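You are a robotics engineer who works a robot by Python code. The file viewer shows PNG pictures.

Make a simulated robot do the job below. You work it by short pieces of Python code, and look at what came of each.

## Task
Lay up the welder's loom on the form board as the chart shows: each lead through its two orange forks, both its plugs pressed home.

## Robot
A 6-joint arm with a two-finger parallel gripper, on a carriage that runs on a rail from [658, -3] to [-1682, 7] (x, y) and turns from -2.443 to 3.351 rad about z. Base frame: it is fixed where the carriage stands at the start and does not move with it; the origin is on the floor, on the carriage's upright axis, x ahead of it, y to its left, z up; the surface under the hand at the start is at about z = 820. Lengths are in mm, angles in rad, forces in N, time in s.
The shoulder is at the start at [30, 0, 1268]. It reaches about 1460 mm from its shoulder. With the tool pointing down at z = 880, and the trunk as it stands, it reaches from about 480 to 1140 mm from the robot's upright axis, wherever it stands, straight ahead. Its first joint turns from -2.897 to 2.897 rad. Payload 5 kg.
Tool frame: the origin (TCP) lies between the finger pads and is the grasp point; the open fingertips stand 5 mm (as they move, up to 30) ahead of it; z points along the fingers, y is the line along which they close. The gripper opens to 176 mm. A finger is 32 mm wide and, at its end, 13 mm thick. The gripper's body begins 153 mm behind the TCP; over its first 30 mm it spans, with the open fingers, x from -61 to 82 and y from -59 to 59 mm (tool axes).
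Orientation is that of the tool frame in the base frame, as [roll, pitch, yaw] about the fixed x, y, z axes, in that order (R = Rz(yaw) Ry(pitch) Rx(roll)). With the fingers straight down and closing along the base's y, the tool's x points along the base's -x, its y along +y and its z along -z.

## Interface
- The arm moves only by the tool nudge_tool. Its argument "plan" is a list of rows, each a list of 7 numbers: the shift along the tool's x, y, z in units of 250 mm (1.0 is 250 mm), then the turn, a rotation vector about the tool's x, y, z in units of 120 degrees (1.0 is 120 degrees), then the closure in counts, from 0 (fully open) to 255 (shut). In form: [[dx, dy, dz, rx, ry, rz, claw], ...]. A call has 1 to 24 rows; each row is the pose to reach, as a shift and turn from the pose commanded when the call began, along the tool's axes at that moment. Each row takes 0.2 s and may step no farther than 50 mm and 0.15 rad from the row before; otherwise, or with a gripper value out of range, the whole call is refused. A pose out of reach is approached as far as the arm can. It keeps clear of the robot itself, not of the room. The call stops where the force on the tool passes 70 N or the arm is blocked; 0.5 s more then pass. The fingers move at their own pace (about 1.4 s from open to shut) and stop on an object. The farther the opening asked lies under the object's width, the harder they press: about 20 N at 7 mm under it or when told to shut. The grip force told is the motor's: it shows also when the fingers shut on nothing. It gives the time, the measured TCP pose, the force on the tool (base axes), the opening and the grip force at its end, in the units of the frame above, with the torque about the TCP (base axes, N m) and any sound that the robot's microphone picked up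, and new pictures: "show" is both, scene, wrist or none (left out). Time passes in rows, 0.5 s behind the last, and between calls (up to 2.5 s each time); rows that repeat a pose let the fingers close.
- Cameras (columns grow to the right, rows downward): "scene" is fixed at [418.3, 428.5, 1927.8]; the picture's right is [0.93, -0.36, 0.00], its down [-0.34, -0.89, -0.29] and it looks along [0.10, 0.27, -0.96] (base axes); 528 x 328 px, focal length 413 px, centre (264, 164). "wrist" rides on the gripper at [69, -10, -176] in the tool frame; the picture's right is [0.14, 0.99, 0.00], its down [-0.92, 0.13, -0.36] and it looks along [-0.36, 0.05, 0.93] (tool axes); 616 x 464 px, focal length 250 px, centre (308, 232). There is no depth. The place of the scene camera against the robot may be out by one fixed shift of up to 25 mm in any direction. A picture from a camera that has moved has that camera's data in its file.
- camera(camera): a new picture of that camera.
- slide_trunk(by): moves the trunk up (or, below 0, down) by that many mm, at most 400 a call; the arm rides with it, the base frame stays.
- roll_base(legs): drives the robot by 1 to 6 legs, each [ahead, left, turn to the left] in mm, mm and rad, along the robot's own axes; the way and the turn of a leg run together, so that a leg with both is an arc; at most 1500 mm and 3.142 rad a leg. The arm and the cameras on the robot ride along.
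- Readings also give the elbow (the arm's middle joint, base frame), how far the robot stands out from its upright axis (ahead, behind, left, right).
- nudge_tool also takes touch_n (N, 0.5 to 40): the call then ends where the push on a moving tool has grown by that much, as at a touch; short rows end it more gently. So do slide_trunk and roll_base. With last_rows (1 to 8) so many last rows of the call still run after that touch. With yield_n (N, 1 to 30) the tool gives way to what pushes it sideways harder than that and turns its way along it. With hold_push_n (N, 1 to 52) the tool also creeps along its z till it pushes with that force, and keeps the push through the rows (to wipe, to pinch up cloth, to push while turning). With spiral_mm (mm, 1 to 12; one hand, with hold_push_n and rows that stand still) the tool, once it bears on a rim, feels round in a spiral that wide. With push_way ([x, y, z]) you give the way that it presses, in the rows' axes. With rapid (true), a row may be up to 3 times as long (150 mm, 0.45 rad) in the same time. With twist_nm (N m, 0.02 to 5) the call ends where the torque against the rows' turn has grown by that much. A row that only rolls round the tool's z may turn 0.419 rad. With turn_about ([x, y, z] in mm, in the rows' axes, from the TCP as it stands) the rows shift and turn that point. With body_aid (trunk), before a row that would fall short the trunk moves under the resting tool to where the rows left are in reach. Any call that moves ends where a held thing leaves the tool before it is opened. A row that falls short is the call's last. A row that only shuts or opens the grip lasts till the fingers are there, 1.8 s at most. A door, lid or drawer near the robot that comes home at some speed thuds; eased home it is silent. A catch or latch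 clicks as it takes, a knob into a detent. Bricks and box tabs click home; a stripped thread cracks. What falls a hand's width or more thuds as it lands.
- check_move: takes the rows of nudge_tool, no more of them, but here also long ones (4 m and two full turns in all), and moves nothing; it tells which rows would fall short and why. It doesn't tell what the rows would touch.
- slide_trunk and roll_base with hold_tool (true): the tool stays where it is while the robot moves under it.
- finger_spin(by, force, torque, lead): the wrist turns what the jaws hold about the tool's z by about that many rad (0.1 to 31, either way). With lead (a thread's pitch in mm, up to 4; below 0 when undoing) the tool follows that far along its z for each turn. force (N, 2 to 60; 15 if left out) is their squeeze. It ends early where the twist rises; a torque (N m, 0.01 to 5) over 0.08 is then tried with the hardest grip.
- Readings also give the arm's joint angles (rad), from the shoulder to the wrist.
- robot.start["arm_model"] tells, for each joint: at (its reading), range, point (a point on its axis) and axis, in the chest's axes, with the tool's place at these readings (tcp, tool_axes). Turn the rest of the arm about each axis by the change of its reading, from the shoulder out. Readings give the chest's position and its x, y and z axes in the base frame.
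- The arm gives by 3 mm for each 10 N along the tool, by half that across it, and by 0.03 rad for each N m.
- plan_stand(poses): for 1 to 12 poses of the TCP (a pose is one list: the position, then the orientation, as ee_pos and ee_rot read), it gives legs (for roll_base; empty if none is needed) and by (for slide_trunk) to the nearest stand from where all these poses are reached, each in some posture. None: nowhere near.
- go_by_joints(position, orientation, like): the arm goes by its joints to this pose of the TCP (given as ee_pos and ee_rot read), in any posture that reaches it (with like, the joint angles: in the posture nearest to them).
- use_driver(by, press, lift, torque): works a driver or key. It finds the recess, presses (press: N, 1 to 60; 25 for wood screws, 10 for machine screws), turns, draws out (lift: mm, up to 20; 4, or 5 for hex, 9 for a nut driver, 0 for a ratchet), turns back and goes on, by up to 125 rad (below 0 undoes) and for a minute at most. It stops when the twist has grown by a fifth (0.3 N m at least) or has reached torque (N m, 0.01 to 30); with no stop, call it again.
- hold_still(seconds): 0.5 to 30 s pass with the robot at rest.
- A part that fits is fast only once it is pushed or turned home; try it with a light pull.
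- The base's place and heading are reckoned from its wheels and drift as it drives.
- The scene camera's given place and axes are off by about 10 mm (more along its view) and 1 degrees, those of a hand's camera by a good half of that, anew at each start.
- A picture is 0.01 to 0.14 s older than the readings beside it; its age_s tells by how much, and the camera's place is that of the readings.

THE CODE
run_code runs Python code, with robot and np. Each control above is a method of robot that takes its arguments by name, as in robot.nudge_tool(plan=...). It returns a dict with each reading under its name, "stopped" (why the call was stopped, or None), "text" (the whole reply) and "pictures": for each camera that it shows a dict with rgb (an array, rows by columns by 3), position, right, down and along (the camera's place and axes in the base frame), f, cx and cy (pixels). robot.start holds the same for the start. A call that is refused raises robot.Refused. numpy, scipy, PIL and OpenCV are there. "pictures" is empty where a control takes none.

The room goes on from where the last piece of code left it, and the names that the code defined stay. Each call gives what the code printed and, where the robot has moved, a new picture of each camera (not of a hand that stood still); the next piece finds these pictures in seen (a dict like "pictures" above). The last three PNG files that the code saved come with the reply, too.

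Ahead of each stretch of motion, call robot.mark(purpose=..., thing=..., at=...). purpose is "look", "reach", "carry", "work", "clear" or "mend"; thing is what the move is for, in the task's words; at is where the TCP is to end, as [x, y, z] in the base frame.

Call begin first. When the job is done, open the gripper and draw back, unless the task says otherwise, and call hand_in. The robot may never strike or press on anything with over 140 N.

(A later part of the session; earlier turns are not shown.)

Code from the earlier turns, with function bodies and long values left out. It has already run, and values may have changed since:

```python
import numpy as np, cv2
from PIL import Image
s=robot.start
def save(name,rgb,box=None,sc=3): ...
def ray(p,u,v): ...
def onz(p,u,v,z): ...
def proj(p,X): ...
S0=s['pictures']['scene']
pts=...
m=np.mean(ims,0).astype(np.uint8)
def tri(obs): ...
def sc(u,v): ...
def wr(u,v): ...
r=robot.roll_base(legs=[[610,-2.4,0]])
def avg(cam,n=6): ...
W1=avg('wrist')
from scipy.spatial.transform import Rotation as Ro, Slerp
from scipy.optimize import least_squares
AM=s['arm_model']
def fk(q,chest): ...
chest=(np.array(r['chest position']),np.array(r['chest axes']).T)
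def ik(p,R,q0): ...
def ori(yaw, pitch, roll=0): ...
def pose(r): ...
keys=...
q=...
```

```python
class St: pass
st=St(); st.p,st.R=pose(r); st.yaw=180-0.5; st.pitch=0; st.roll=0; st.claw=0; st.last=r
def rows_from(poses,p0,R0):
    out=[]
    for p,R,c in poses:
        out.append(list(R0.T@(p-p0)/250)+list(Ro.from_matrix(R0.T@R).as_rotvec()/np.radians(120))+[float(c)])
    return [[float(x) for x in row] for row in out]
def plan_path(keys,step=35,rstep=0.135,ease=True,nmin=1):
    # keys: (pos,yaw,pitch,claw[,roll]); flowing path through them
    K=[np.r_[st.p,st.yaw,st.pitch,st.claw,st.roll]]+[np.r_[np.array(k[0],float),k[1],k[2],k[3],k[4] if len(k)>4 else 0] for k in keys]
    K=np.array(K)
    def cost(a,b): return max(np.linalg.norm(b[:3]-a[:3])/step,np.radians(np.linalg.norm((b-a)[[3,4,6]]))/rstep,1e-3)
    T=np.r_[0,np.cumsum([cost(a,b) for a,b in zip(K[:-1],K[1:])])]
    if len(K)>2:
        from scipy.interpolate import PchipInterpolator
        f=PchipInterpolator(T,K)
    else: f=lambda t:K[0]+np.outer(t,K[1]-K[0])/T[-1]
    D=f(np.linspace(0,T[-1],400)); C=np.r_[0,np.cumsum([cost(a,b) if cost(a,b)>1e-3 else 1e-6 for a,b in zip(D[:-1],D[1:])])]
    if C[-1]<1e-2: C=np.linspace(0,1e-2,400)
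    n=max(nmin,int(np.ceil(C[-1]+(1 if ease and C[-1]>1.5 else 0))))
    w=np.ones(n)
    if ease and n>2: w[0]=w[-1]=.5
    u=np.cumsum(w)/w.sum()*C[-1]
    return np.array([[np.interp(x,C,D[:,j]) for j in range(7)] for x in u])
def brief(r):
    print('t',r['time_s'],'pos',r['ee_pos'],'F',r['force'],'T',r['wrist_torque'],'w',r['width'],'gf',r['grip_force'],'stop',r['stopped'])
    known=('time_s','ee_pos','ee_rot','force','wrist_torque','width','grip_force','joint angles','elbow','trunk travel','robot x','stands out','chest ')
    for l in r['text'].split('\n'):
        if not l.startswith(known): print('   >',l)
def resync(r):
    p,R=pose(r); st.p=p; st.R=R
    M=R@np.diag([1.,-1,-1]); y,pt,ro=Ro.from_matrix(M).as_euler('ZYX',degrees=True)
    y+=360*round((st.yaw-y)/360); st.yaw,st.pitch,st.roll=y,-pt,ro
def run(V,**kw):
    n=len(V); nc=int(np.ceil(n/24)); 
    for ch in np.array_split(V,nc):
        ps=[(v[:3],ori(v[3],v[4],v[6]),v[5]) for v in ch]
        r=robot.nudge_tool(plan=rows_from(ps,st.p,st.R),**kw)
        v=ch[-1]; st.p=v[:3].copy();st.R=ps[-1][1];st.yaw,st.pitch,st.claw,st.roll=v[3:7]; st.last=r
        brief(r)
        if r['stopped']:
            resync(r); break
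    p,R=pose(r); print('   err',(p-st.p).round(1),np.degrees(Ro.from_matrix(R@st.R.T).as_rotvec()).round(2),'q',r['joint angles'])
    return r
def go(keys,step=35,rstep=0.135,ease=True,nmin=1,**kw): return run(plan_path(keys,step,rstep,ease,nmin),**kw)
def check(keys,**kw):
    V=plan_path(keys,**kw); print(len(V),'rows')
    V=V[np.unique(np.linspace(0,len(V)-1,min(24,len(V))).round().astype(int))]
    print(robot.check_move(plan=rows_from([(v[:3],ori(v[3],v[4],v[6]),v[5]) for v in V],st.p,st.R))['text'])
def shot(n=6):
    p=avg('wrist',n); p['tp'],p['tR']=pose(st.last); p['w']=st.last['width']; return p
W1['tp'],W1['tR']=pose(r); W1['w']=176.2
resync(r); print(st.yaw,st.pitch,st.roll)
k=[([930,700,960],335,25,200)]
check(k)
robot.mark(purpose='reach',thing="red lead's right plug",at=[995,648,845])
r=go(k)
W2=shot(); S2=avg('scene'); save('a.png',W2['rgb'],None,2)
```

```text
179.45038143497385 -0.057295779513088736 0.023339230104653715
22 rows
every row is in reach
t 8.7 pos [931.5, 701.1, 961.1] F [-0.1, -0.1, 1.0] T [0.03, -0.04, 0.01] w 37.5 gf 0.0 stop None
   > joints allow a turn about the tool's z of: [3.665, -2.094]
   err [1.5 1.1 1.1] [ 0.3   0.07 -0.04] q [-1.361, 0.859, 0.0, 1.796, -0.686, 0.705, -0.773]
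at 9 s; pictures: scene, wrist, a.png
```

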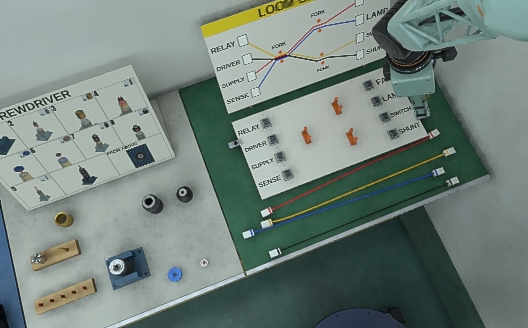

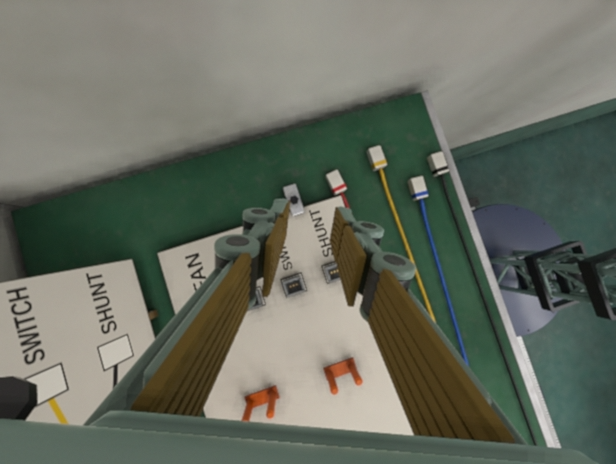

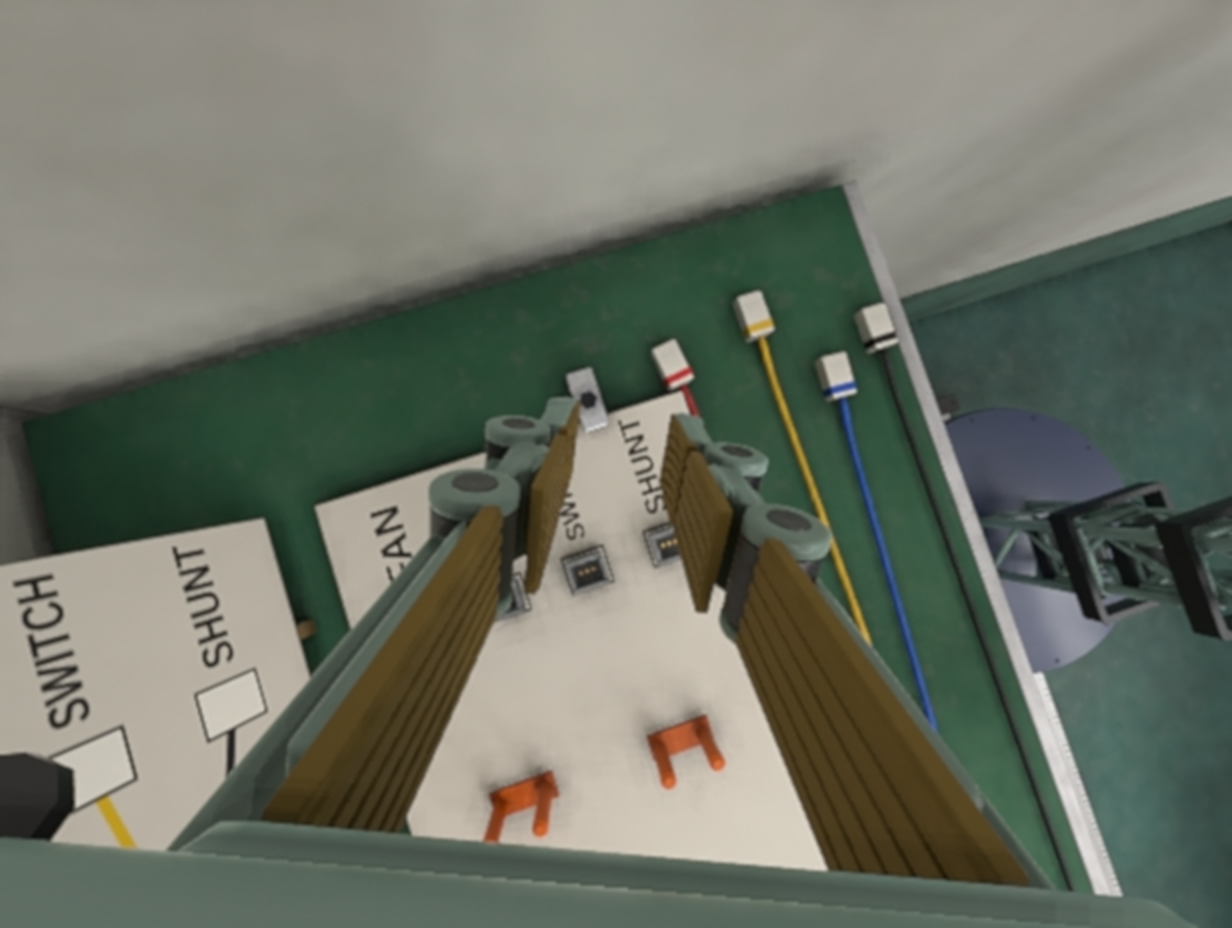

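```python
from PIL import ImageDraw
def zoom(name,p,box,sc=8,lines=None,marks=None,grid=10,gamma=1.0):
    x0,y0,x1,y1=box
    rgb=p['rgb']
    if gamma!=1: rgb=(255*(rgb/255.)**gamma).astype(np.uint8)
    im=Image.fromarray(rgb).crop(box).resize(((x1-x0)*sc,(y1-y0)*sc),Image.BICUBIC); d=ImageDraw.Draw(im)
    T=lambda q:((q[0]-x0)*sc,(q[1]-y0)*sc)   # continuous pixel coords (pixel i covers i..i+1)
    if grid:
        for x in range((x0//grid+1)*grid,x1,grid):
            d.line([T((x,y0)),(T((x,y0))[0],6)],fill=(255,0,255)); d.text((T((x,y0))[0]+2,6),str(x),fill=(255,0,255))
        for y in range((y0//grid+1)*grid,y1,grid):
            d.line([T((x0,y)),(6,T((x0,y))[1])],fill=(255,0,255)); d.text((8,T((x0,y))[1]-4),str(y),fill=(255,0,255))
    for a,b,c in (lines or []): d.line([T(proj(p,a)),T(proj(p,b))],fill=c)
    for a,c in (marks or []):
        x,y=T(proj(p,a)); d.line([x-4,y,x+4,y],fill=c); d.line([x,y-4,x,y+4],fill=c)
    im.save(name)
zoom('a.png',W2,(310,130,470,220),8)
zoom('b.png',W2,(230,250,380,430),6)
zoom('c.png',W2,(260,180,380,310),9)
```

```text
at 9 s; pictures: a.png, b.png, c.png
```

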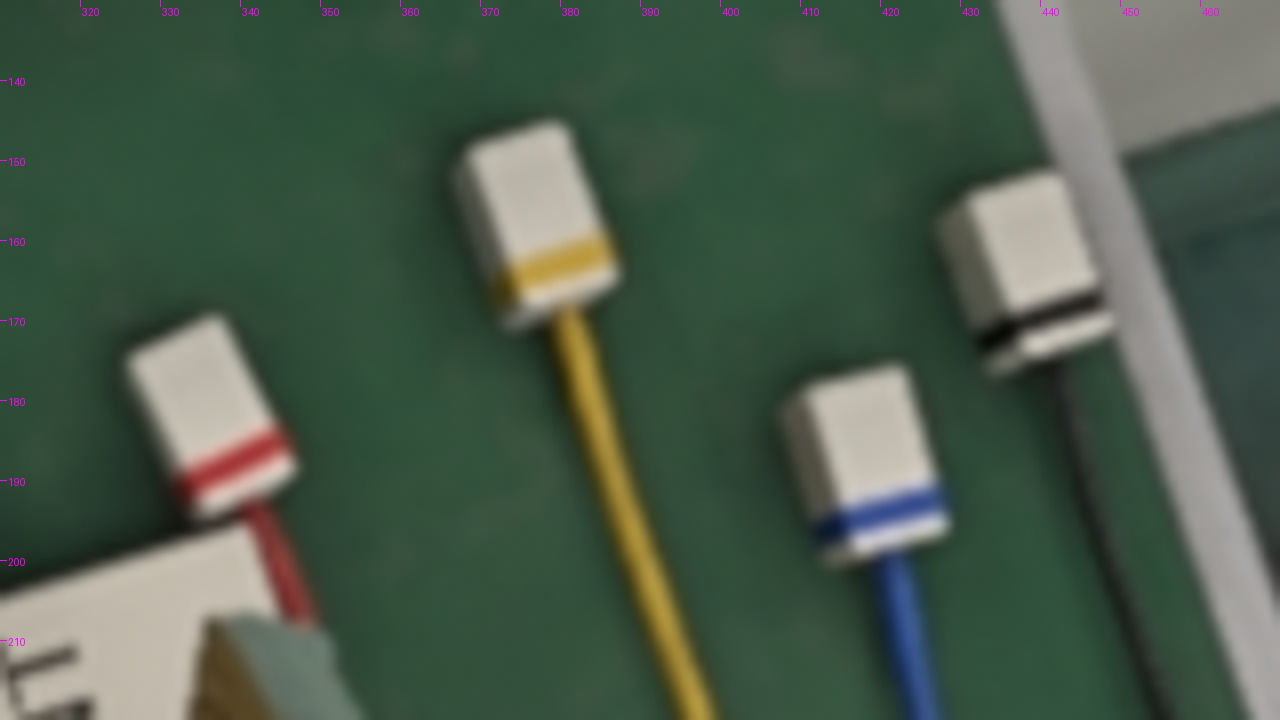

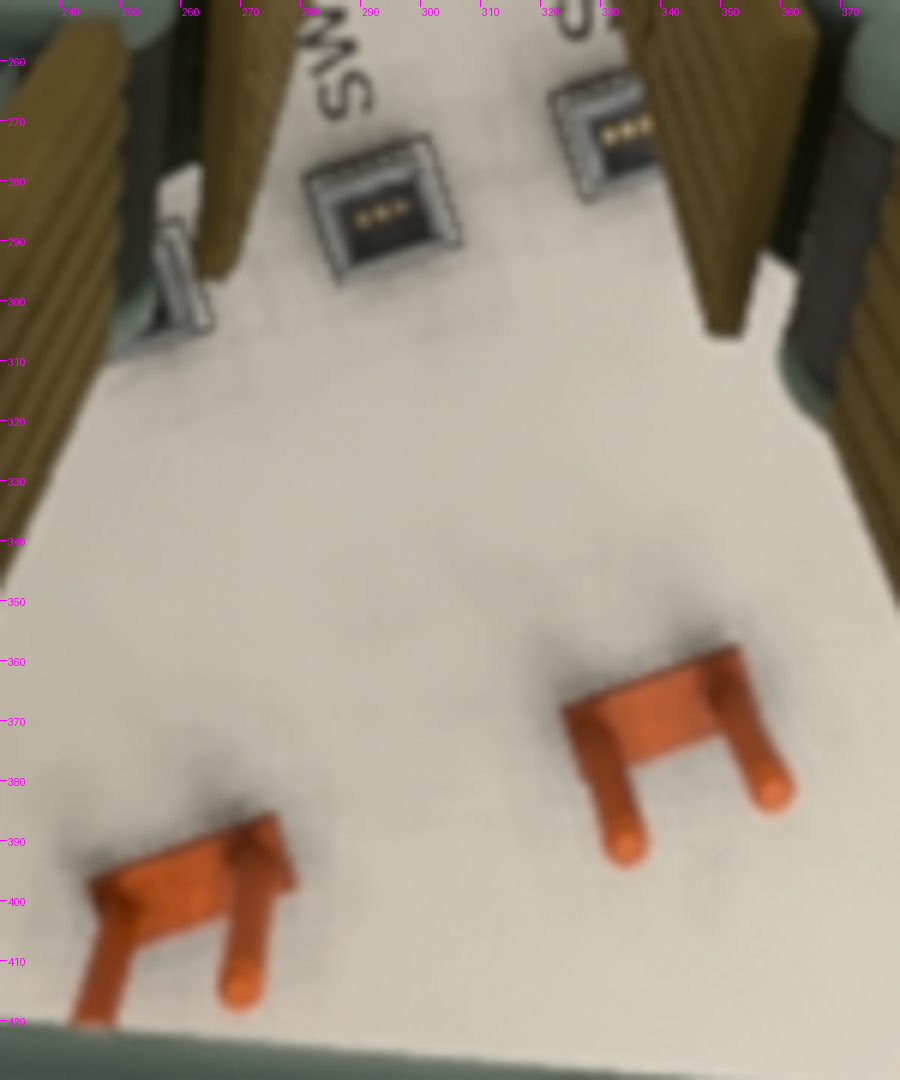

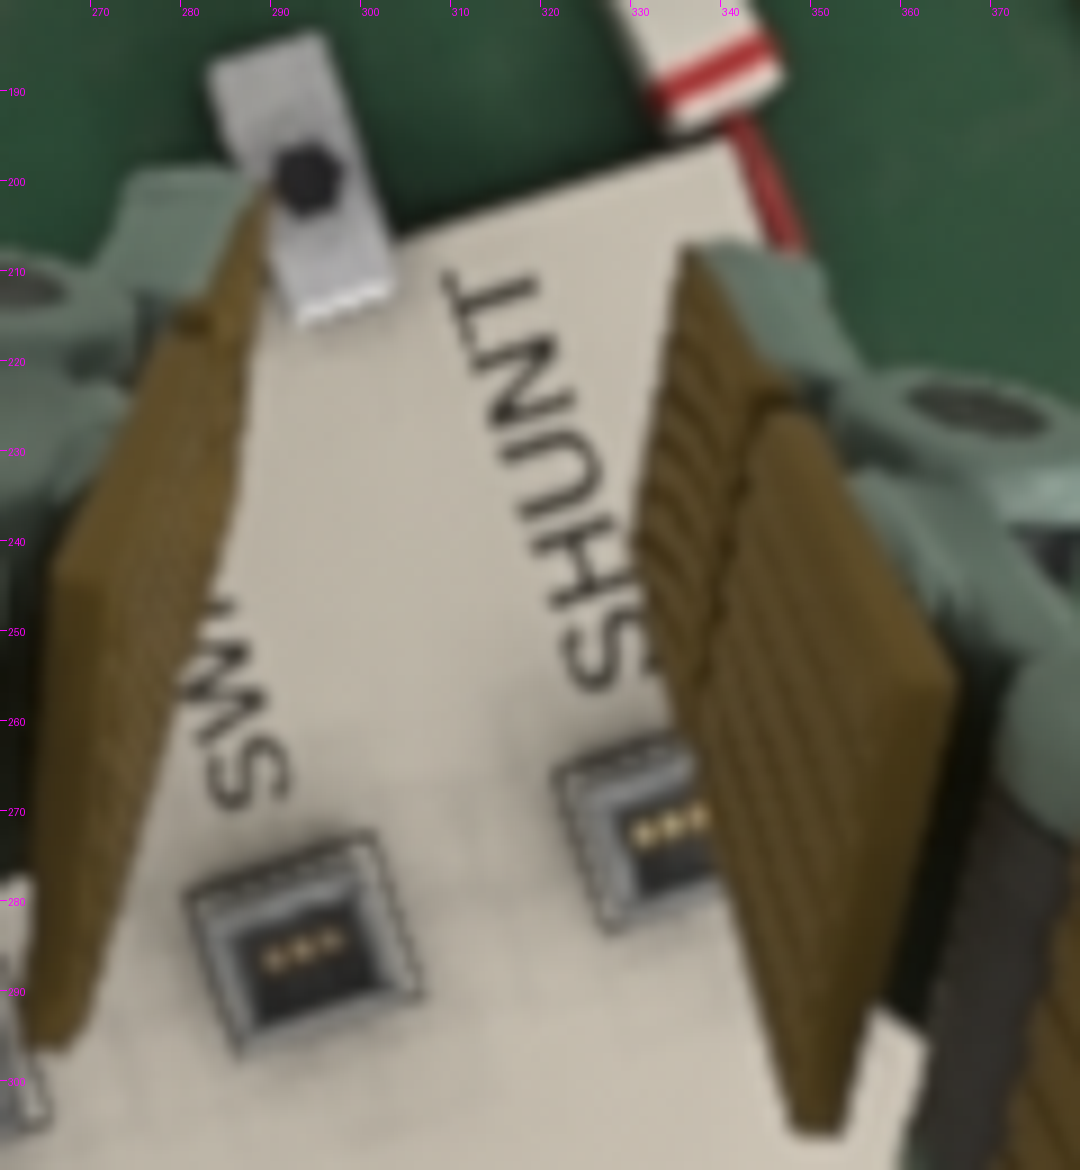

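```python
zoom('a.png',W1,(155,240,285,330),10)
zoom('b.png',W1,(255,180,385,320),9)
Sm=dict(S0);Sm['rgb']=m
zoom('c.png',Sm,(320,55,495,195),8)
```

```text
at 9 s; pictures: a.png, b.png, c.png
```

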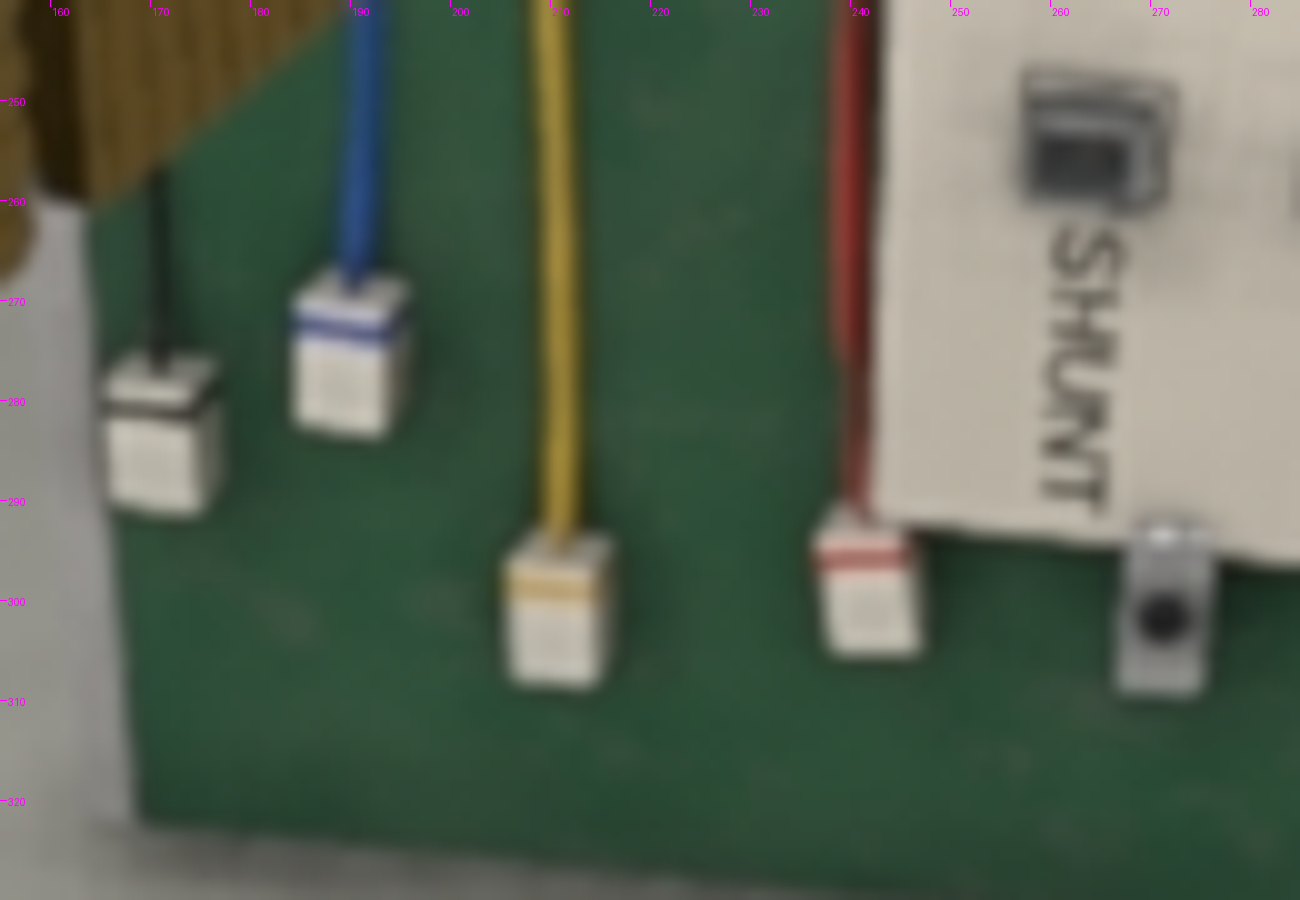

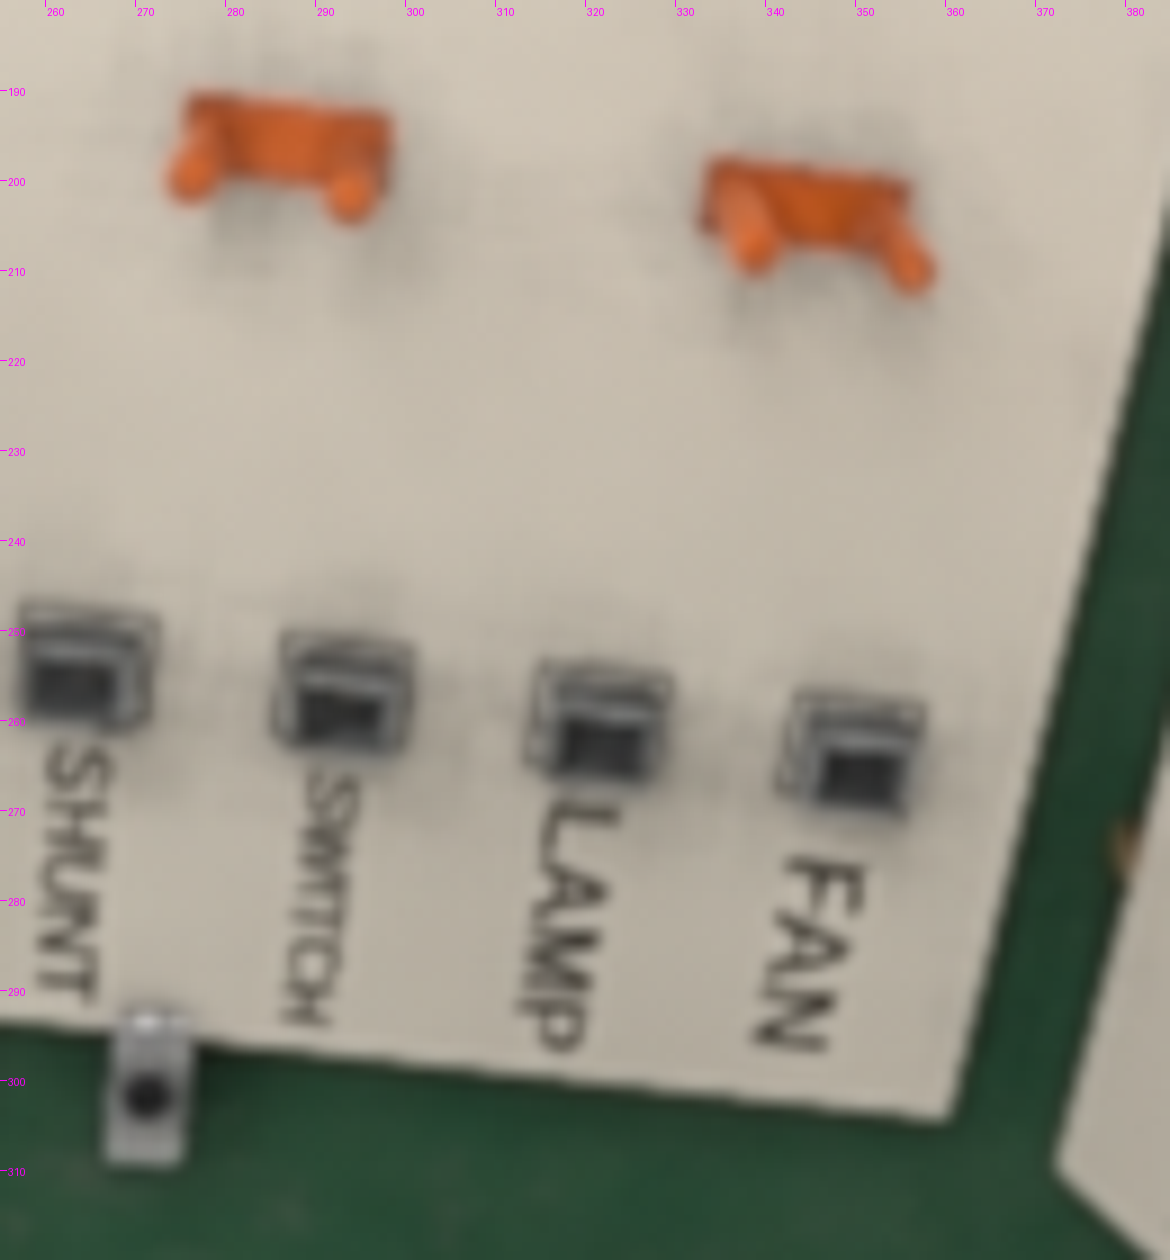

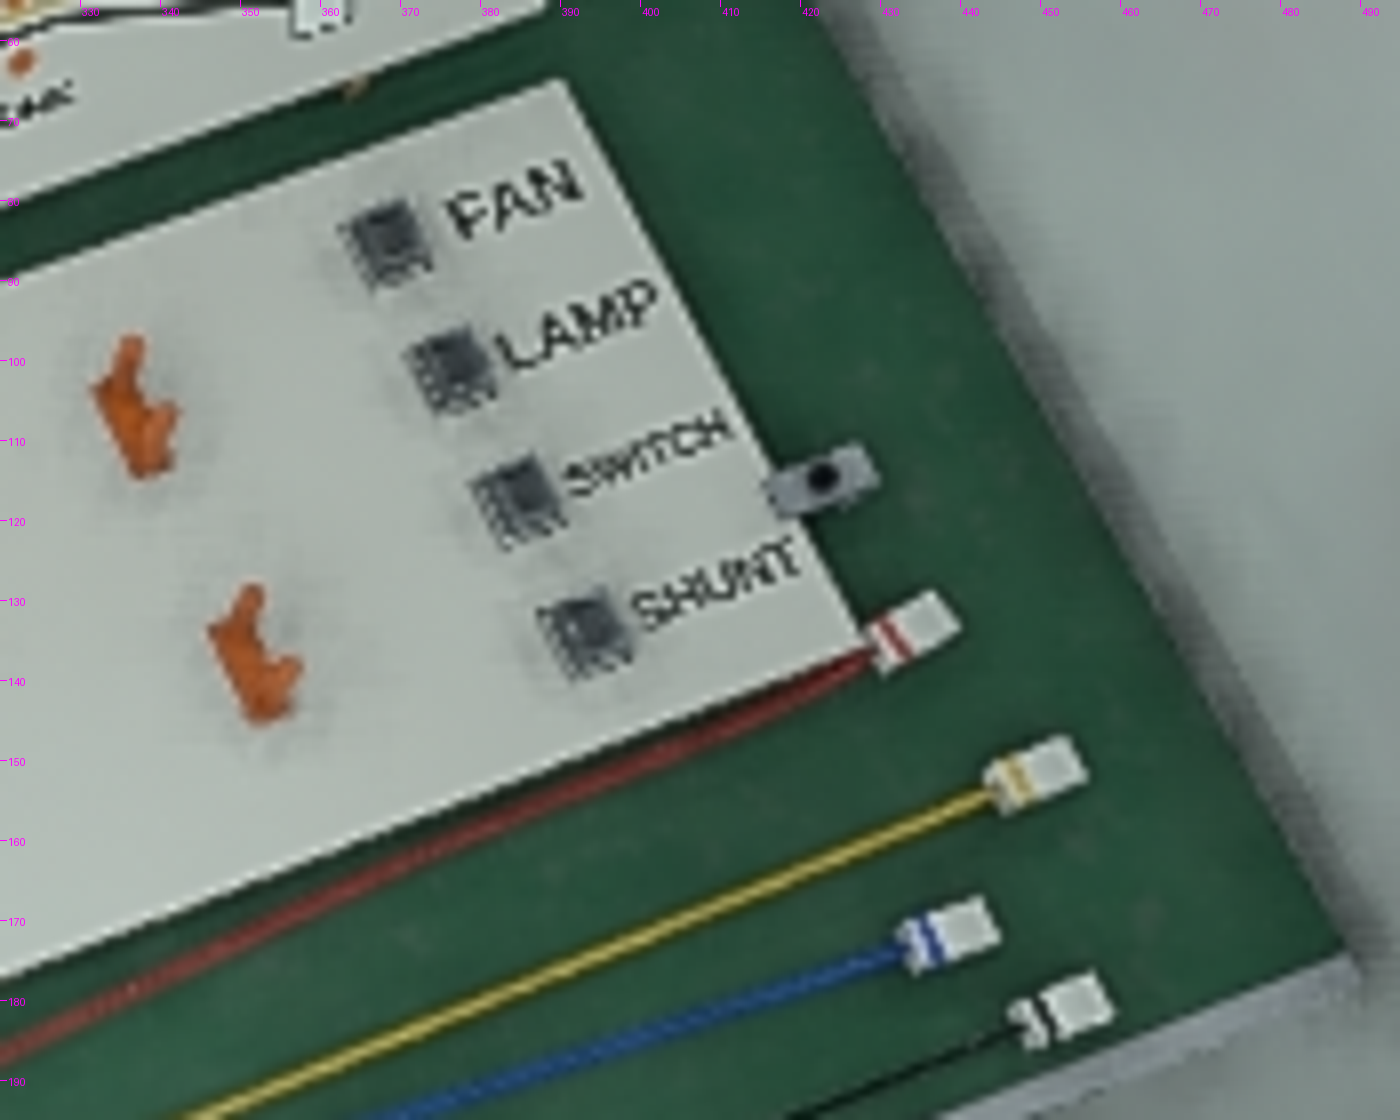

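```python
def camR(p):
    M=np.array([p['right'],p['down'],p['along']]).T; U,_,Vt=np.linalg.svd(M); return U@Vt
for W in (W1,W2): print(W['tR'].T@(W['position']-W['tp']),(W['tR'].T@camR(W)).T.round(4).tolist())
CT=np.mean([W['tR'].T@(W['position']-W['tp']) for W in (W1,W2)],0); CR=Ro.from_matrix([W['tR'].T@camR(W) for W in (W1,W2)]).mean().as_matrix()
PIC={'S':Sm,'W1':W1,'W2':W2}; OBS=[]; FOBS=[]
def add(pic,org,sc,d,sig=0.4):
    for k,(u,v) in d.items(): OBS.append((pic,k,org[0]+u/sc,org[1]+v/sc,sig))
add('W1',(155,240),10,{'r-':(828,656),'r+':(922,656),'rs':(862,559),'y-':(511,685),'y+':(598,690),'ys':(552,589),'b-':(296,429),'b+':(386,438),'bs':(342,329),'k-':(110,509),'k+':(202,517),'ks':(150,408),'mat':(136,823),'FR':(872,519),'screw':(1164,619)})
add('W1',(255,180),9,{'fl-':(190,182),'fl+':(350,201),'fu-':(756,255),'fu+':(912,271),'BR':(950,1122),'chart':(1054,1168),'SW--':(284,633),'SW-+':(413,647),'SW+-':(272,738),'SH-+':(158,618),'LA--':(540,662),'LA+-':(525,767)})
add('W2',(310,130),8,{'r+':(127,355),'r-':(219,311),'rs':(238,463),'y+':(467,148),'y-':(562,117),'ys':(558,262),'b+':(802,381),'b-':(903,361),'bs':(888,510),'k+':(962,195),'k-':(1056,167),'ks':(1054,311),'FR':(243,522)})
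add('W2',(230,250),6,{'fl-':(773,790),'fl+':(626,845),'fu-':(240,989),'SW+-':(428,135),'SW--':(462,244),'SW-+':(338,283),'SH-+':(585,200),'LA+-':(180,217),'LA--':(213,329)})
add('W2',(260,180),9,{'screw':(307,179)})
add('W2',(0,0),2,{'mat':(843,186),'BR':(315,506),'chart':(265,519)},0.7)
add('S',(320,55),8,{'r+':(936,589),'r-':(962,627),'rs':(893,640),'y+':(1068,734),'y-':(1090,773),'ys':(1020,778),'b+':(982,895),'b-':(1002,934),'bs':(934,935),'k+':(1096,970),'k-':(1117,1009),'ks':(1046,1013),'mat':(1347,950),'BR':(562,77),'screw':(822,477),'fl+':(252,594),'fl-':(290,668),'fu+':(132,346),'fu-':(167,412)})
# finger tip corners: (xsign,ysign,width,u,v)
FOBS=[(1,-1,176.2,193,196.5),(-1,-1,176.2,194.3,237),(1,1,176.2,429,227.5),(-1,1,176.2,417,263.5),(1,-1,37.5,290.2,200.6),(1,1,37.5,335.8,207.2),(-1,1,37.5,330.2,240),(-1,-1,37.5,286.4,234.4)]
def corr(p,c,e=None):
    R=camR(p); q=dict(p); pos=p['position']+R@c[:3]; R=R@Ro.from_rotvec(np.radians(c[3:6])).as_matrix()
    if e is not None: pos=pos+e[:3]; R=Ro.from_rotvec(np.radians(e[3:])).as_matrix()@R
    q['position']=pos;q['right'],q['down'],q['along']=R.T; return q
TC={'position':CT,'right':CR[:,0],'down':CR[:,1],'along':CR[:,2],'f':W1['f'],'cx':308,'cy':232}
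LEVEL=[['r-','r+','rs','y-','y+','ys','b-','b+','bs','k-','k+','ks'],['fl-','fl+','fu-','fu+'],['BR','FR','SW--','SW-+','SW+-','SH-+','LA--','LA+-']]
def ba(verbose=True,extra=None):
    global CW,CS,EP,XP,ZT
    names=sorted({o[1] for o in OBS}); wp=[k for k in PIC if k!='S']
    X0=[]
    for n in names:
        ob=[(PIC[o[0]],o[2],o[3]) for o in OBS if o[1]==n]
        X0.append(tri(ob)[0] if len(ob)>1 else onz(*ob[0],830))
    def un(x): return x[:6],x[6:12],x[12:14],{k:x[14+6*i:20+6*i] for i,k in enumerate(wp)},dict(zip(names,x[14+6*len(wp):].reshape(-1,3)))
    def f(x,show=False):
        cw,cs,zt,ep,X=un(x); C={k:corr(PIC[k],cw,ep[k]) for k in wp}; C['S']=corr(PIC['S'],cs)
        res=[]
        for pic,n,u,v,sg in OBS:
            e=proj(C[pic],X[n])-[u,v]; res+=list(e/sg)
            if show and np.abs(e).max()>0.7: print('  ',pic,n,e.round(1))
        tc=corr(TC,cw)
        for sx,sy,w,u,v in FOBS:
            e=proj(tc,[sx*(16+zt[1]),sy*w/2,5 if w>170 else zt[0]])-[u,v]; res+=list(e/0.8)
            if show: print('  finger',sx,sy,w,e.round(1))
        res+=list(cw[:3]/4)+list(cw[3:]/0.6)+list(cs[:3]/20)+list(cs[3:]/1.2)+[(zt[0]-29)/2,zt[1]/1]
        for k in wp: res+=list(ep[k][:3]/0.6)+list(ep[k][3:]/0.12)
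        for g in LEVEL:
            z=np.array([X[n][2] for n in g if n in X]); res+=list((z-z.mean())/0.4)
        if extra: res+=list(extra(X))
        return np.array(res)
    o=least_squares(f,np.r_[np.zeros(12),29,0,np.zeros(6*len(wp)),np.ravel(X0)],loss='soft_l1',x_scale='jac')
    CW,CS,ZT,EP,XP=un(o.x); f(o.x,verbose)
    cov=np.linalg.inv(o.jac.T@o.jac); sd=np.sqrt(np.diag(cov)); sX=un(sd)[4]
    print('cw',CW.round(2),sd[:6].round(2),'cs',CS.round(2),'zt',ZT.round(1),sd[12:14].round(1),'cost',o.cost)
    for k in wp: print(k,EP[k].round(2))
    if verbose:
        for n in names: print(n,XP[n].round(1),sX[n].round(1))
ba()
```

```text
[  68.53958244   -9.0319545  -177.66496401] [[0.1365, 0.9906, -0.0001], [-0.9244, 0.1274, -0.3595], [-0.3561, 0.0492, 0.9331]]
[  68.75291605  -10.13485352 -176.50000362] [[0.1372, 0.9905, -0.0002], [-0.9237, 0.1278, -0.3612], [-0.3577, 0.0497, 0.9325]]
  finger 1 -1 176.2 [0.1 0. ]
  finger -1 -1 176.2 [-0.2 -1.1]
  finger 1 1 176.2 [-0.1 -0. ]
  finger -1 1 176.2 [ 0.1 -0. ]
  finger 1 -1 37.5 [0.5 0.2]
  finger 1 1 37.5 [-0.6 -0.4]
  finger -1 1 37.5 [-1.1  0.5]
  finger -1 -1 37.5 [0.4 0.7]
cw [-2.07  0.14  4.6   0.27 -0.01  0.11] [0.63 0.77 0.66 0.19 0.14 0.19] cs [-7.19 13.06 -3.18 -0.24 -0.77  0.47] zt [30.3 -0.5] [1.4 0.3] cost 17.398452208274975
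W1 [ 0.02  0.1  -0.04  0.    0.02  0.05]
W2 [-0.01 -0.09  0.04 -0.01 -0.   -0.02]
BR [972.8 879.3 826.2] [1.4 1.3 2.1]
FR [972.9 638.  826.2] [1.2 1.1 2.1]
LA+- [894.1 771.6 826.3] [1.  0.9 2.1]
LA-- [869.8 771.8 826.2] [0.9 0.9 2.1]
SH-+ [870.2 690.2 826.1] [0.9 0.9 2.1]
SW+- [894.  717.2 826.3] [1.  0.8 2.1]
SW-+ [870.3 744.6 826.1] [0.9 0.8 2.1]
SW-- [869.9 717.4 826.2] [0.9 0.8 2.1]
b+ [967.  541.  825.7] [1.4 1.5 2.3]
b- [965.7 523.8 826. ] [1.4 1.6 2.3]
bs [942.7 534.  825.8] [1.3 1.5 2.3]
chart [971.8 900.2 840.9] [1.6 1.6 2.8]
fl+ [766.  722.3 867. ] [0.8 0.8 1.8]
fl- [766.1 694.  867. ] [0.8 0.9 1.8]
fu+ [765.9 822.6 867.1] [1.  1.1 1.8]
fu- [766.3 794.6 867.2] [0.9 0.9 1.8]
k+ [989.5 503.7 825.8] [1.5 1.7 2.3]
k- [989.2 486.6 826. ] [1.5 1.8 2.3]
ks [965.9 495.4 825.8] [1.4 1.7 2.3]
mat [1079.3  478.4  814.4] [2.3 2.1 3. ]
r+ [1005.   647.7  825.8] [1.4 1.1 2.3]
r- [1007.3  630.5  825.8] [1.4 1.2 2.3]
rs [982.5 635.8 825.8] [1.3 1.1 2.3]
screw [983.8 698.1 833.4] [1.3 0.9 2.7]
y+ [1021.6  582.3  825.8] [1.5 1.4 2.3]
y- [1022.   565.2  826. ] [1.5 1.4 2.3]
ys [998.6 573.7 825.8] [1.4 1.4 2.3]
at 9 s; pictures: none, as the robot has not moved
```

```python
def cam(k): return corr(PIC[k],CS) if k=='S' else corr(PIC[k],CW,EP.get(k))
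c1,c2,cs_=cam('W1'),cam('W2'),cam('S')
for k,(u,v) in pts.items(): print(k,onz(cs_,190+u/4,v/4,826).round(0),end='; ')
print()
for n,(u,v) in {'SE-+':(262,268),'SE--':(112,243),'SU--':(411,290),'SU-+':(559,310),'DR--':(706,332),'DR-+':(853,355),'RE--':(995,374),'RE-+':(1141,397)}.items():
    print(n,onz(c1,255+u/8,30+v/8,826.2).round(1))
print('f1',onz(c1,255+502/8,30+765/8,867),onz(c1,255+656/8,30+779/8,867))
# wall: top edge of the skirting, and its foot
for nm,c,uv in [('W2top',c2,[(451,149),(615,98)]),('W2foot',c2,[(457,161),(615,114)]),('Stop',cs_,[(424.3,206.7),(486,328)]),('Sfoot',cs_,[(400,216.7),(453,328)]),('W1top',c1,[(5,208.5),(150,222)])]:
    print(nm,[[round(onz(c,u,v,z)[0]) for z in (0,100,200)] for u,v in uv])
print('mat back',onz(c2,12,210,814),onz(cs_,330+205/3,40/3,814))
# wall corner
for c,uv in [(c1,[(418,348),(467,440)])]:
    for u,v in uv: print([onz(c,u,v,z).round() for z in (814,900,1000,1100)])
zoom('a.png',c2,(400,70,616,200),6,gamma=0.7)
zoom('b.png',c2,(0,150,120,300),6,gamma=0.7)
zoom('c.png',S2,(360,0,528,140),7)
```

```text
RELAY [560. 842. 826.]; DRIVER [560. 787. 826.]; SUPPLY [560. 732. 826.]; SENSE [560. 677. 826.]; FAN [884. 842. 826.]; LAMP [883. 787. 826.]; SWITCH [883. 733. 826.]; SHUNT [882. 677. 826.]; f1 [651. 760. 826.]; fu [768. 811. 826.]; fl [769. 709. 826.]; rL [467. 602. 826.]; rR [990. 635. 826.]; yL [456. 574. 826.]; yR [1006.  573.  826.]; bL [400. 565. 826.]; bR [950. 532. 826.]; kL [448. 494. 826.]; kR [973. 495. 826.]; c1 [470. 881. 826.]; c2 [973. 878. 826.]; c3 [469. 638. 826.]; chartBL [471. 909. 826.]; chartBR [980. 906. 826.]; tabR [1073.  477.  826.]; tabL [361. 478. 826.]; tabBR [1074. 1030.  826.]; 
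SE-+ [572.1 690.4 826.2]
SE-- [571.7 663.1 826.2]
SU-- [572.  717.7 826.2]
SU-+ [571.7 744.9 826.2]
DR-- [571.7 772.2 826.2]
DR-+ [571.9 799.7 826.2]
RE-- [571.6 826.3 826.2]
RE-+ [571.8 854.  826.2]
f1 [650.63478279 744.02832358 867.        ] [649.4511462  771.54821326 867.        ]
W2top [[1149, 1130, 1110], [1150, 1131, 1111]]
W2foot [[1085, 1071, 1057], [1072, 1059, 1046]]
Stop [[1213, 1171, 1129], [1212, 1170, 1128]]
Sfoot [[1085, 1050, 1015], [1080, 1045, 1010]]
W1top [[1209, 1165, 1122], [1189, 1148, 1106]]
mat back [1081.30001264 1039.15493933  814.        ] [1083.09021789 1037.81929819  814.        ]
[array([1082., 1038.,  814.]), array([1001.,  978.,  900.]), array([ 906.,  908., 1000.]), array([ 812.,  838., 1100.])]
[array([1385., 1264.,  814.]), array([1244., 1160.,  900.]), array([1081., 1039., 1000.]), array([ 917.,  917., 1100.])]
at 9 s; pictures: a.png, b.png, c.png
```

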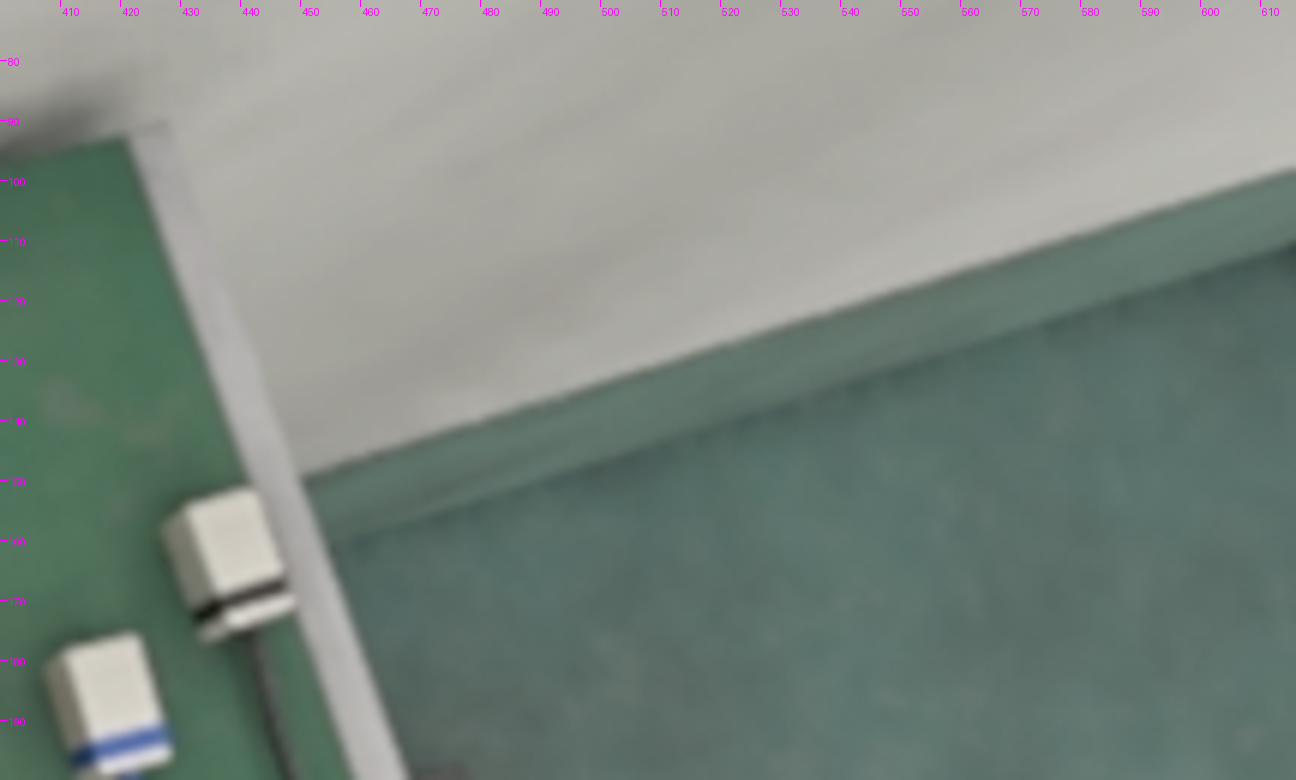

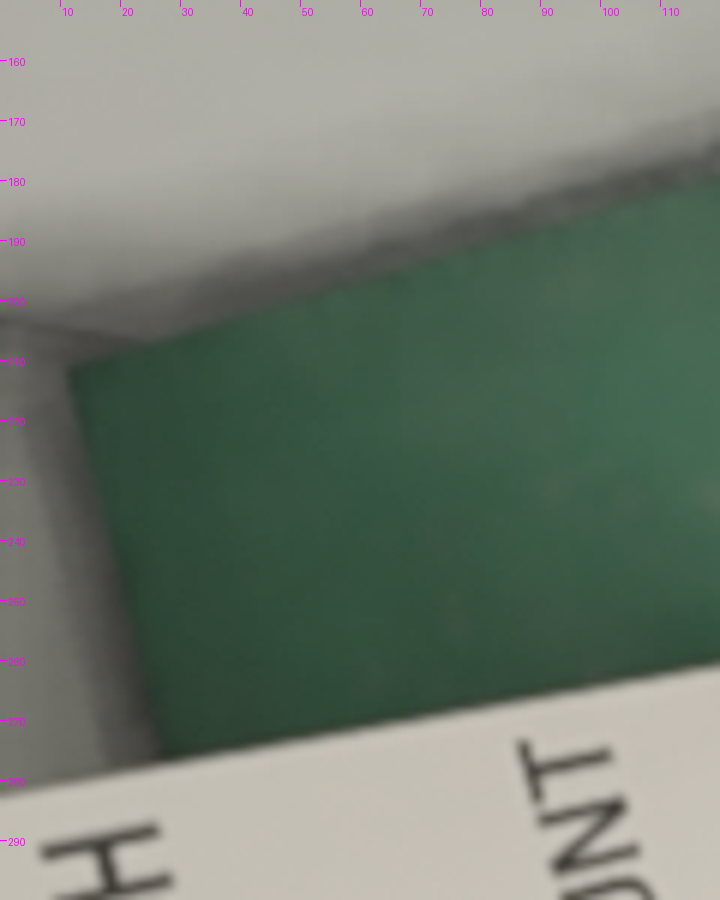

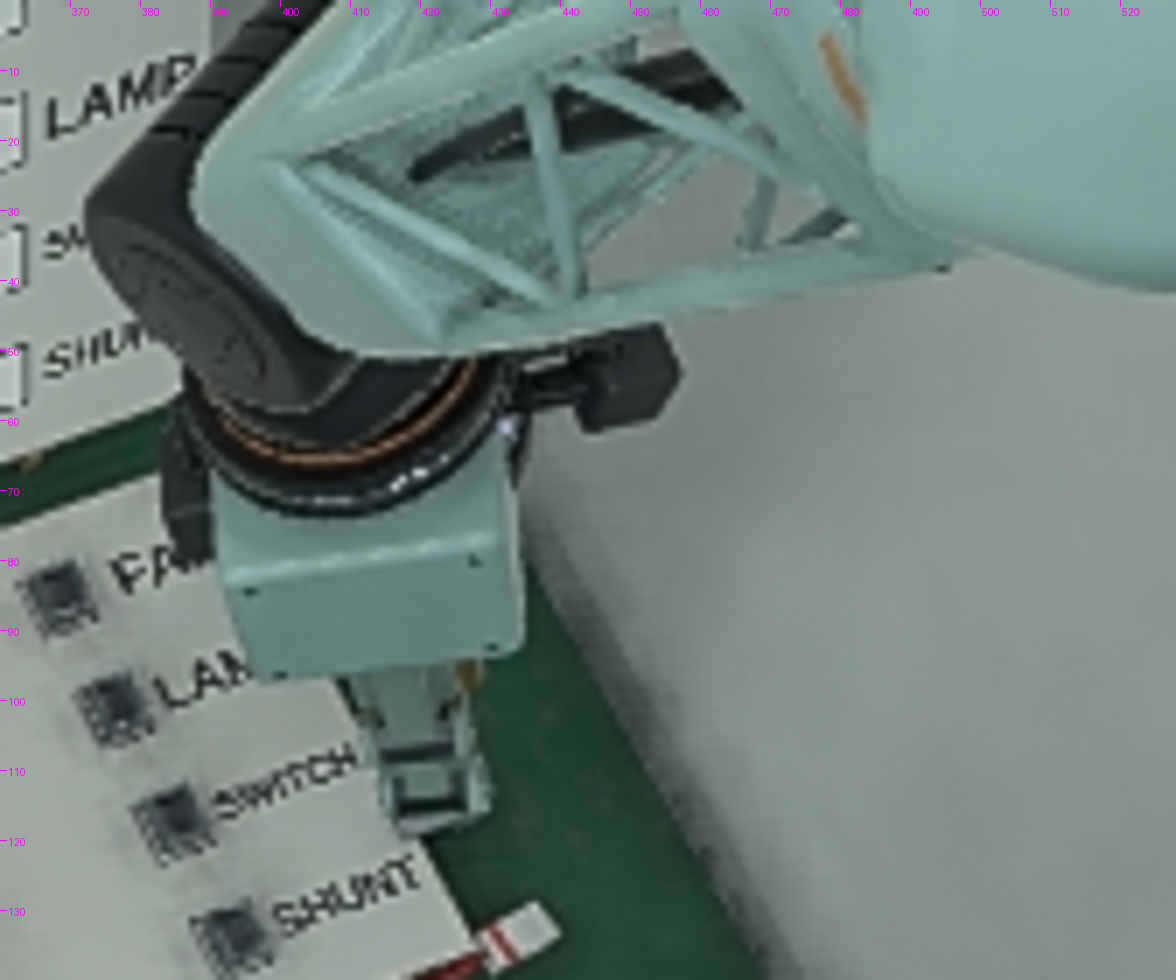

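```python
def rect(c,hx,hy,z,col,yaw=0):
    Rz=Ro.from_euler('z',yaw,degrees=True).as_matrix()
    P=[np.array([c[0],c[1],z])+Rz@[a*hx,b*hy,0] for a,b in[(1,1),(1,-1),(-1,-1),(-1,1)]]
    return [(P[i],P[(i+1)%4],col) for i in range(4)]
SOCK={'SHUNT':(882,676.6),'SWITCH':(882,731),'LAMP':(882,785.4),'FAN':(882,839.8),'SENSE':(560,676.8),'SUPPLY':(560,731.3),'DRIVER':(560,785.9),'RELAY':(560,840.2)}
def socklines(h=13):
    L=[]
    for c in SOCK.values(): L+=rect(c,12,13.6,826.2,(0,255,0))+rect(c,10.5,12.5,826.2+h,(255,0,0))
    return L
zoom('a.png',c1,(250,240,335,275),16,socklines(),gamma=.8)
zoom('b.png',c2,(275,255,345,305),16,socklines(),gamma=.8)
zoom('c.png',c1,(262,35,372,85),12,socklines(),gamma=.8)
```

```text
at 9 s; pictures: a.png, b.png, c.png
```

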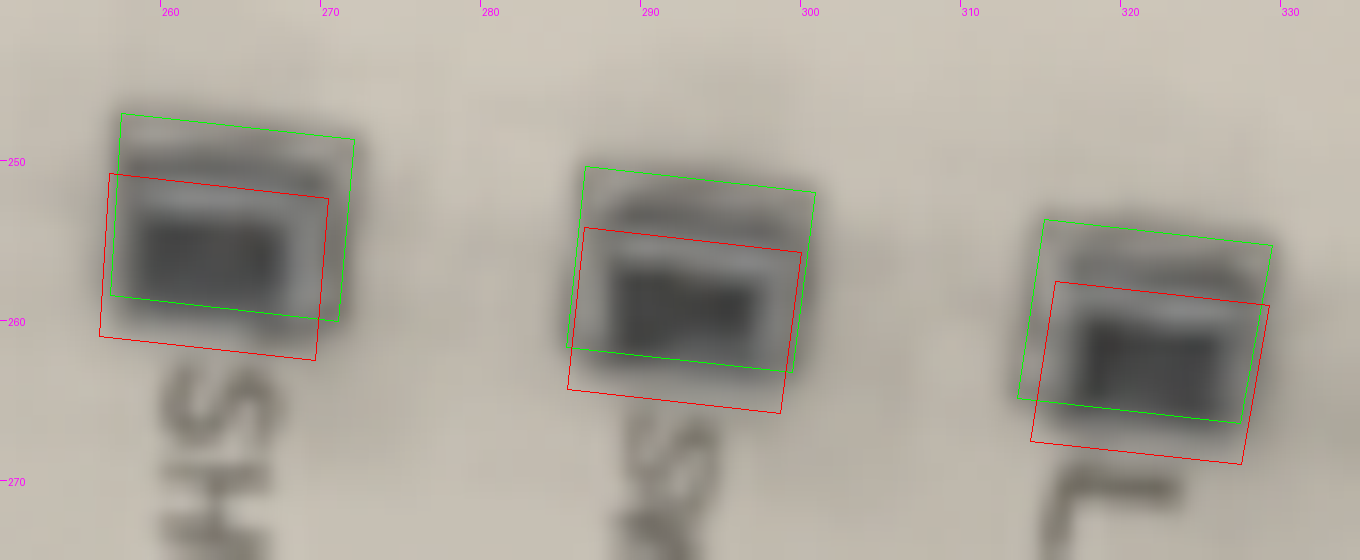

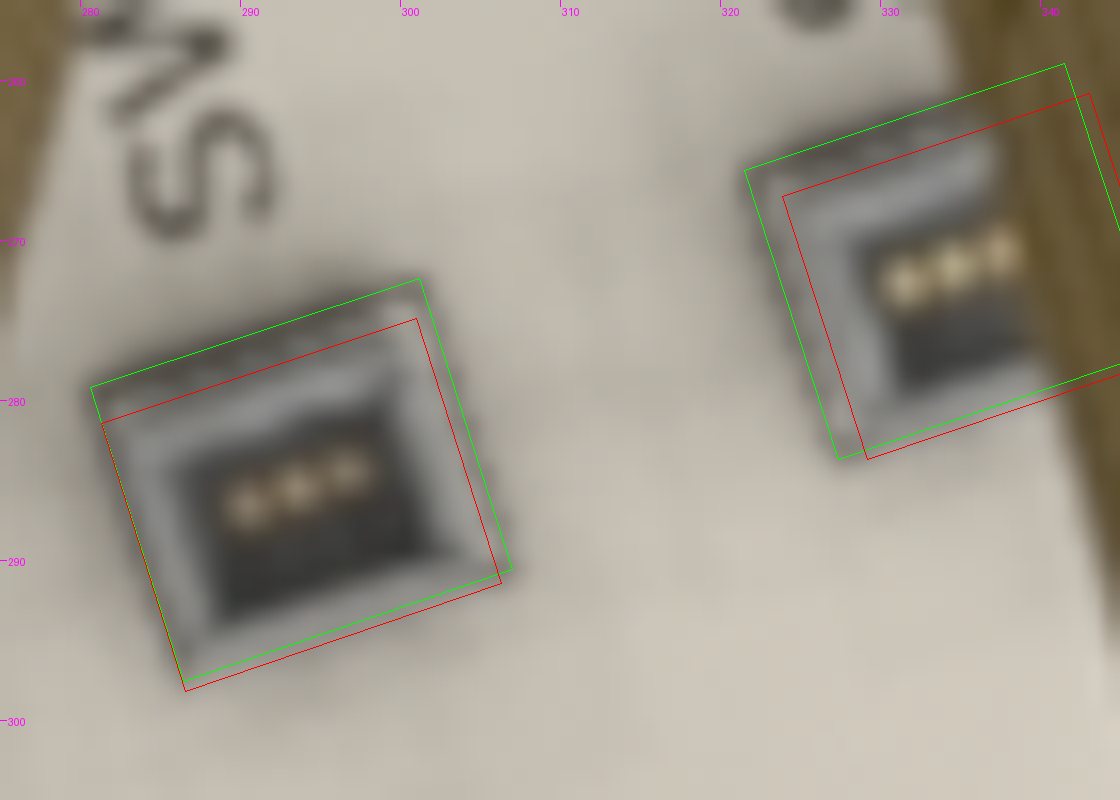

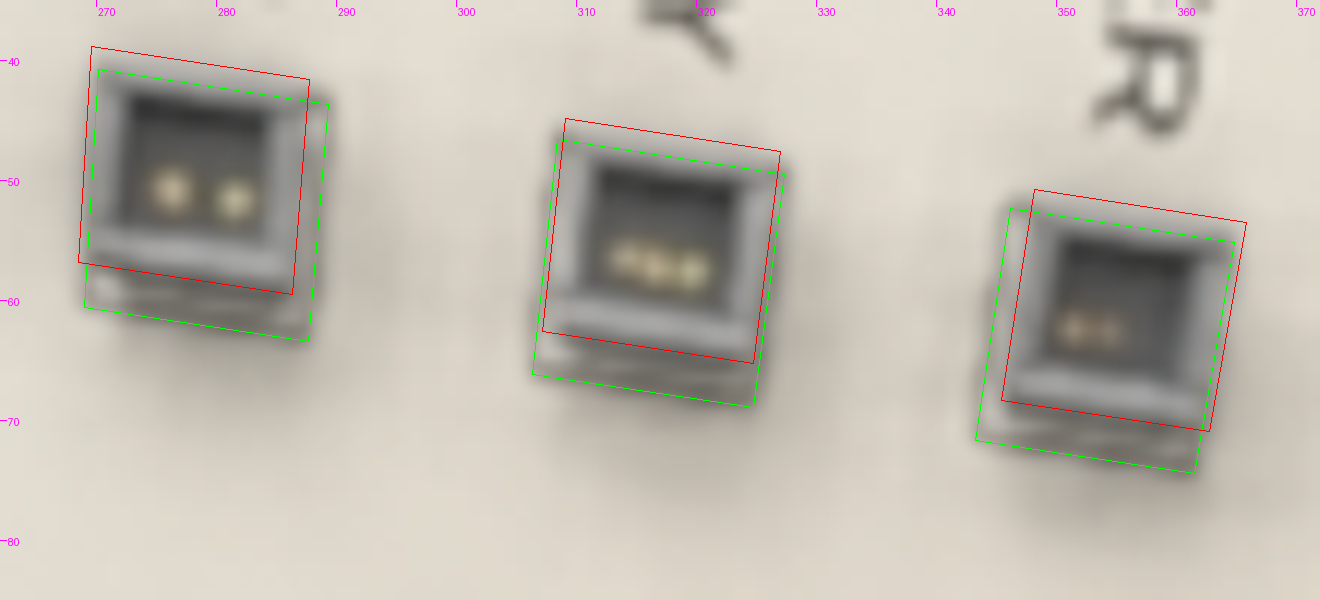

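```python
TIP=np.array([-16,0,30.]); ZTAB=814.0
def tcp_for(corner,yaw,pitch,roll=0): return np.array(corner,float)-ori(yaw,pitch,roll)@TIP
def ax(yaw): return np.array([np.cos(np.radians(yaw)),np.sin(np.radians(yaw)),0])
def claw(w): return 255*(1-w/175.5)
nose=np.array([1006.2,639.1,ZTAB]); yw=367.5
c=nose-12*ax(yw)+[0,0,28]
k=[(tcp_for(c+[-10,8,45],362,60),362,60,claw(32)),(tcp_for(c,yw,70),yw,70,claw(30))]
check(k)
r=go(k)
W3=shot(); PIC['W3']=W3; S3=avg('scene'); save('a.png',W3['rgb'],None,2)
zoom('b.png',cam('W3'),(260,180,380,300),10)
```

```text
9 rows
every row is in reach
t 11.2 pos [973.1, 634.4, 868.5] F [-0.1, -0.1, 0.3] T [0.04, 0.07, 0.0] w 30.4 gf 0.2 stop None
   > joints allow a turn about the tool's z of: [2.793, -3.142]
   err [ 1.3 -0.2  1.2] [ 0.12 -0.12 -0.04] q [-1.532, 1.211, 0.0, 2.082, -1.801, 1.253, 0.159]
at 11 s; pictures: scene, wrist, a.png, b.png
```

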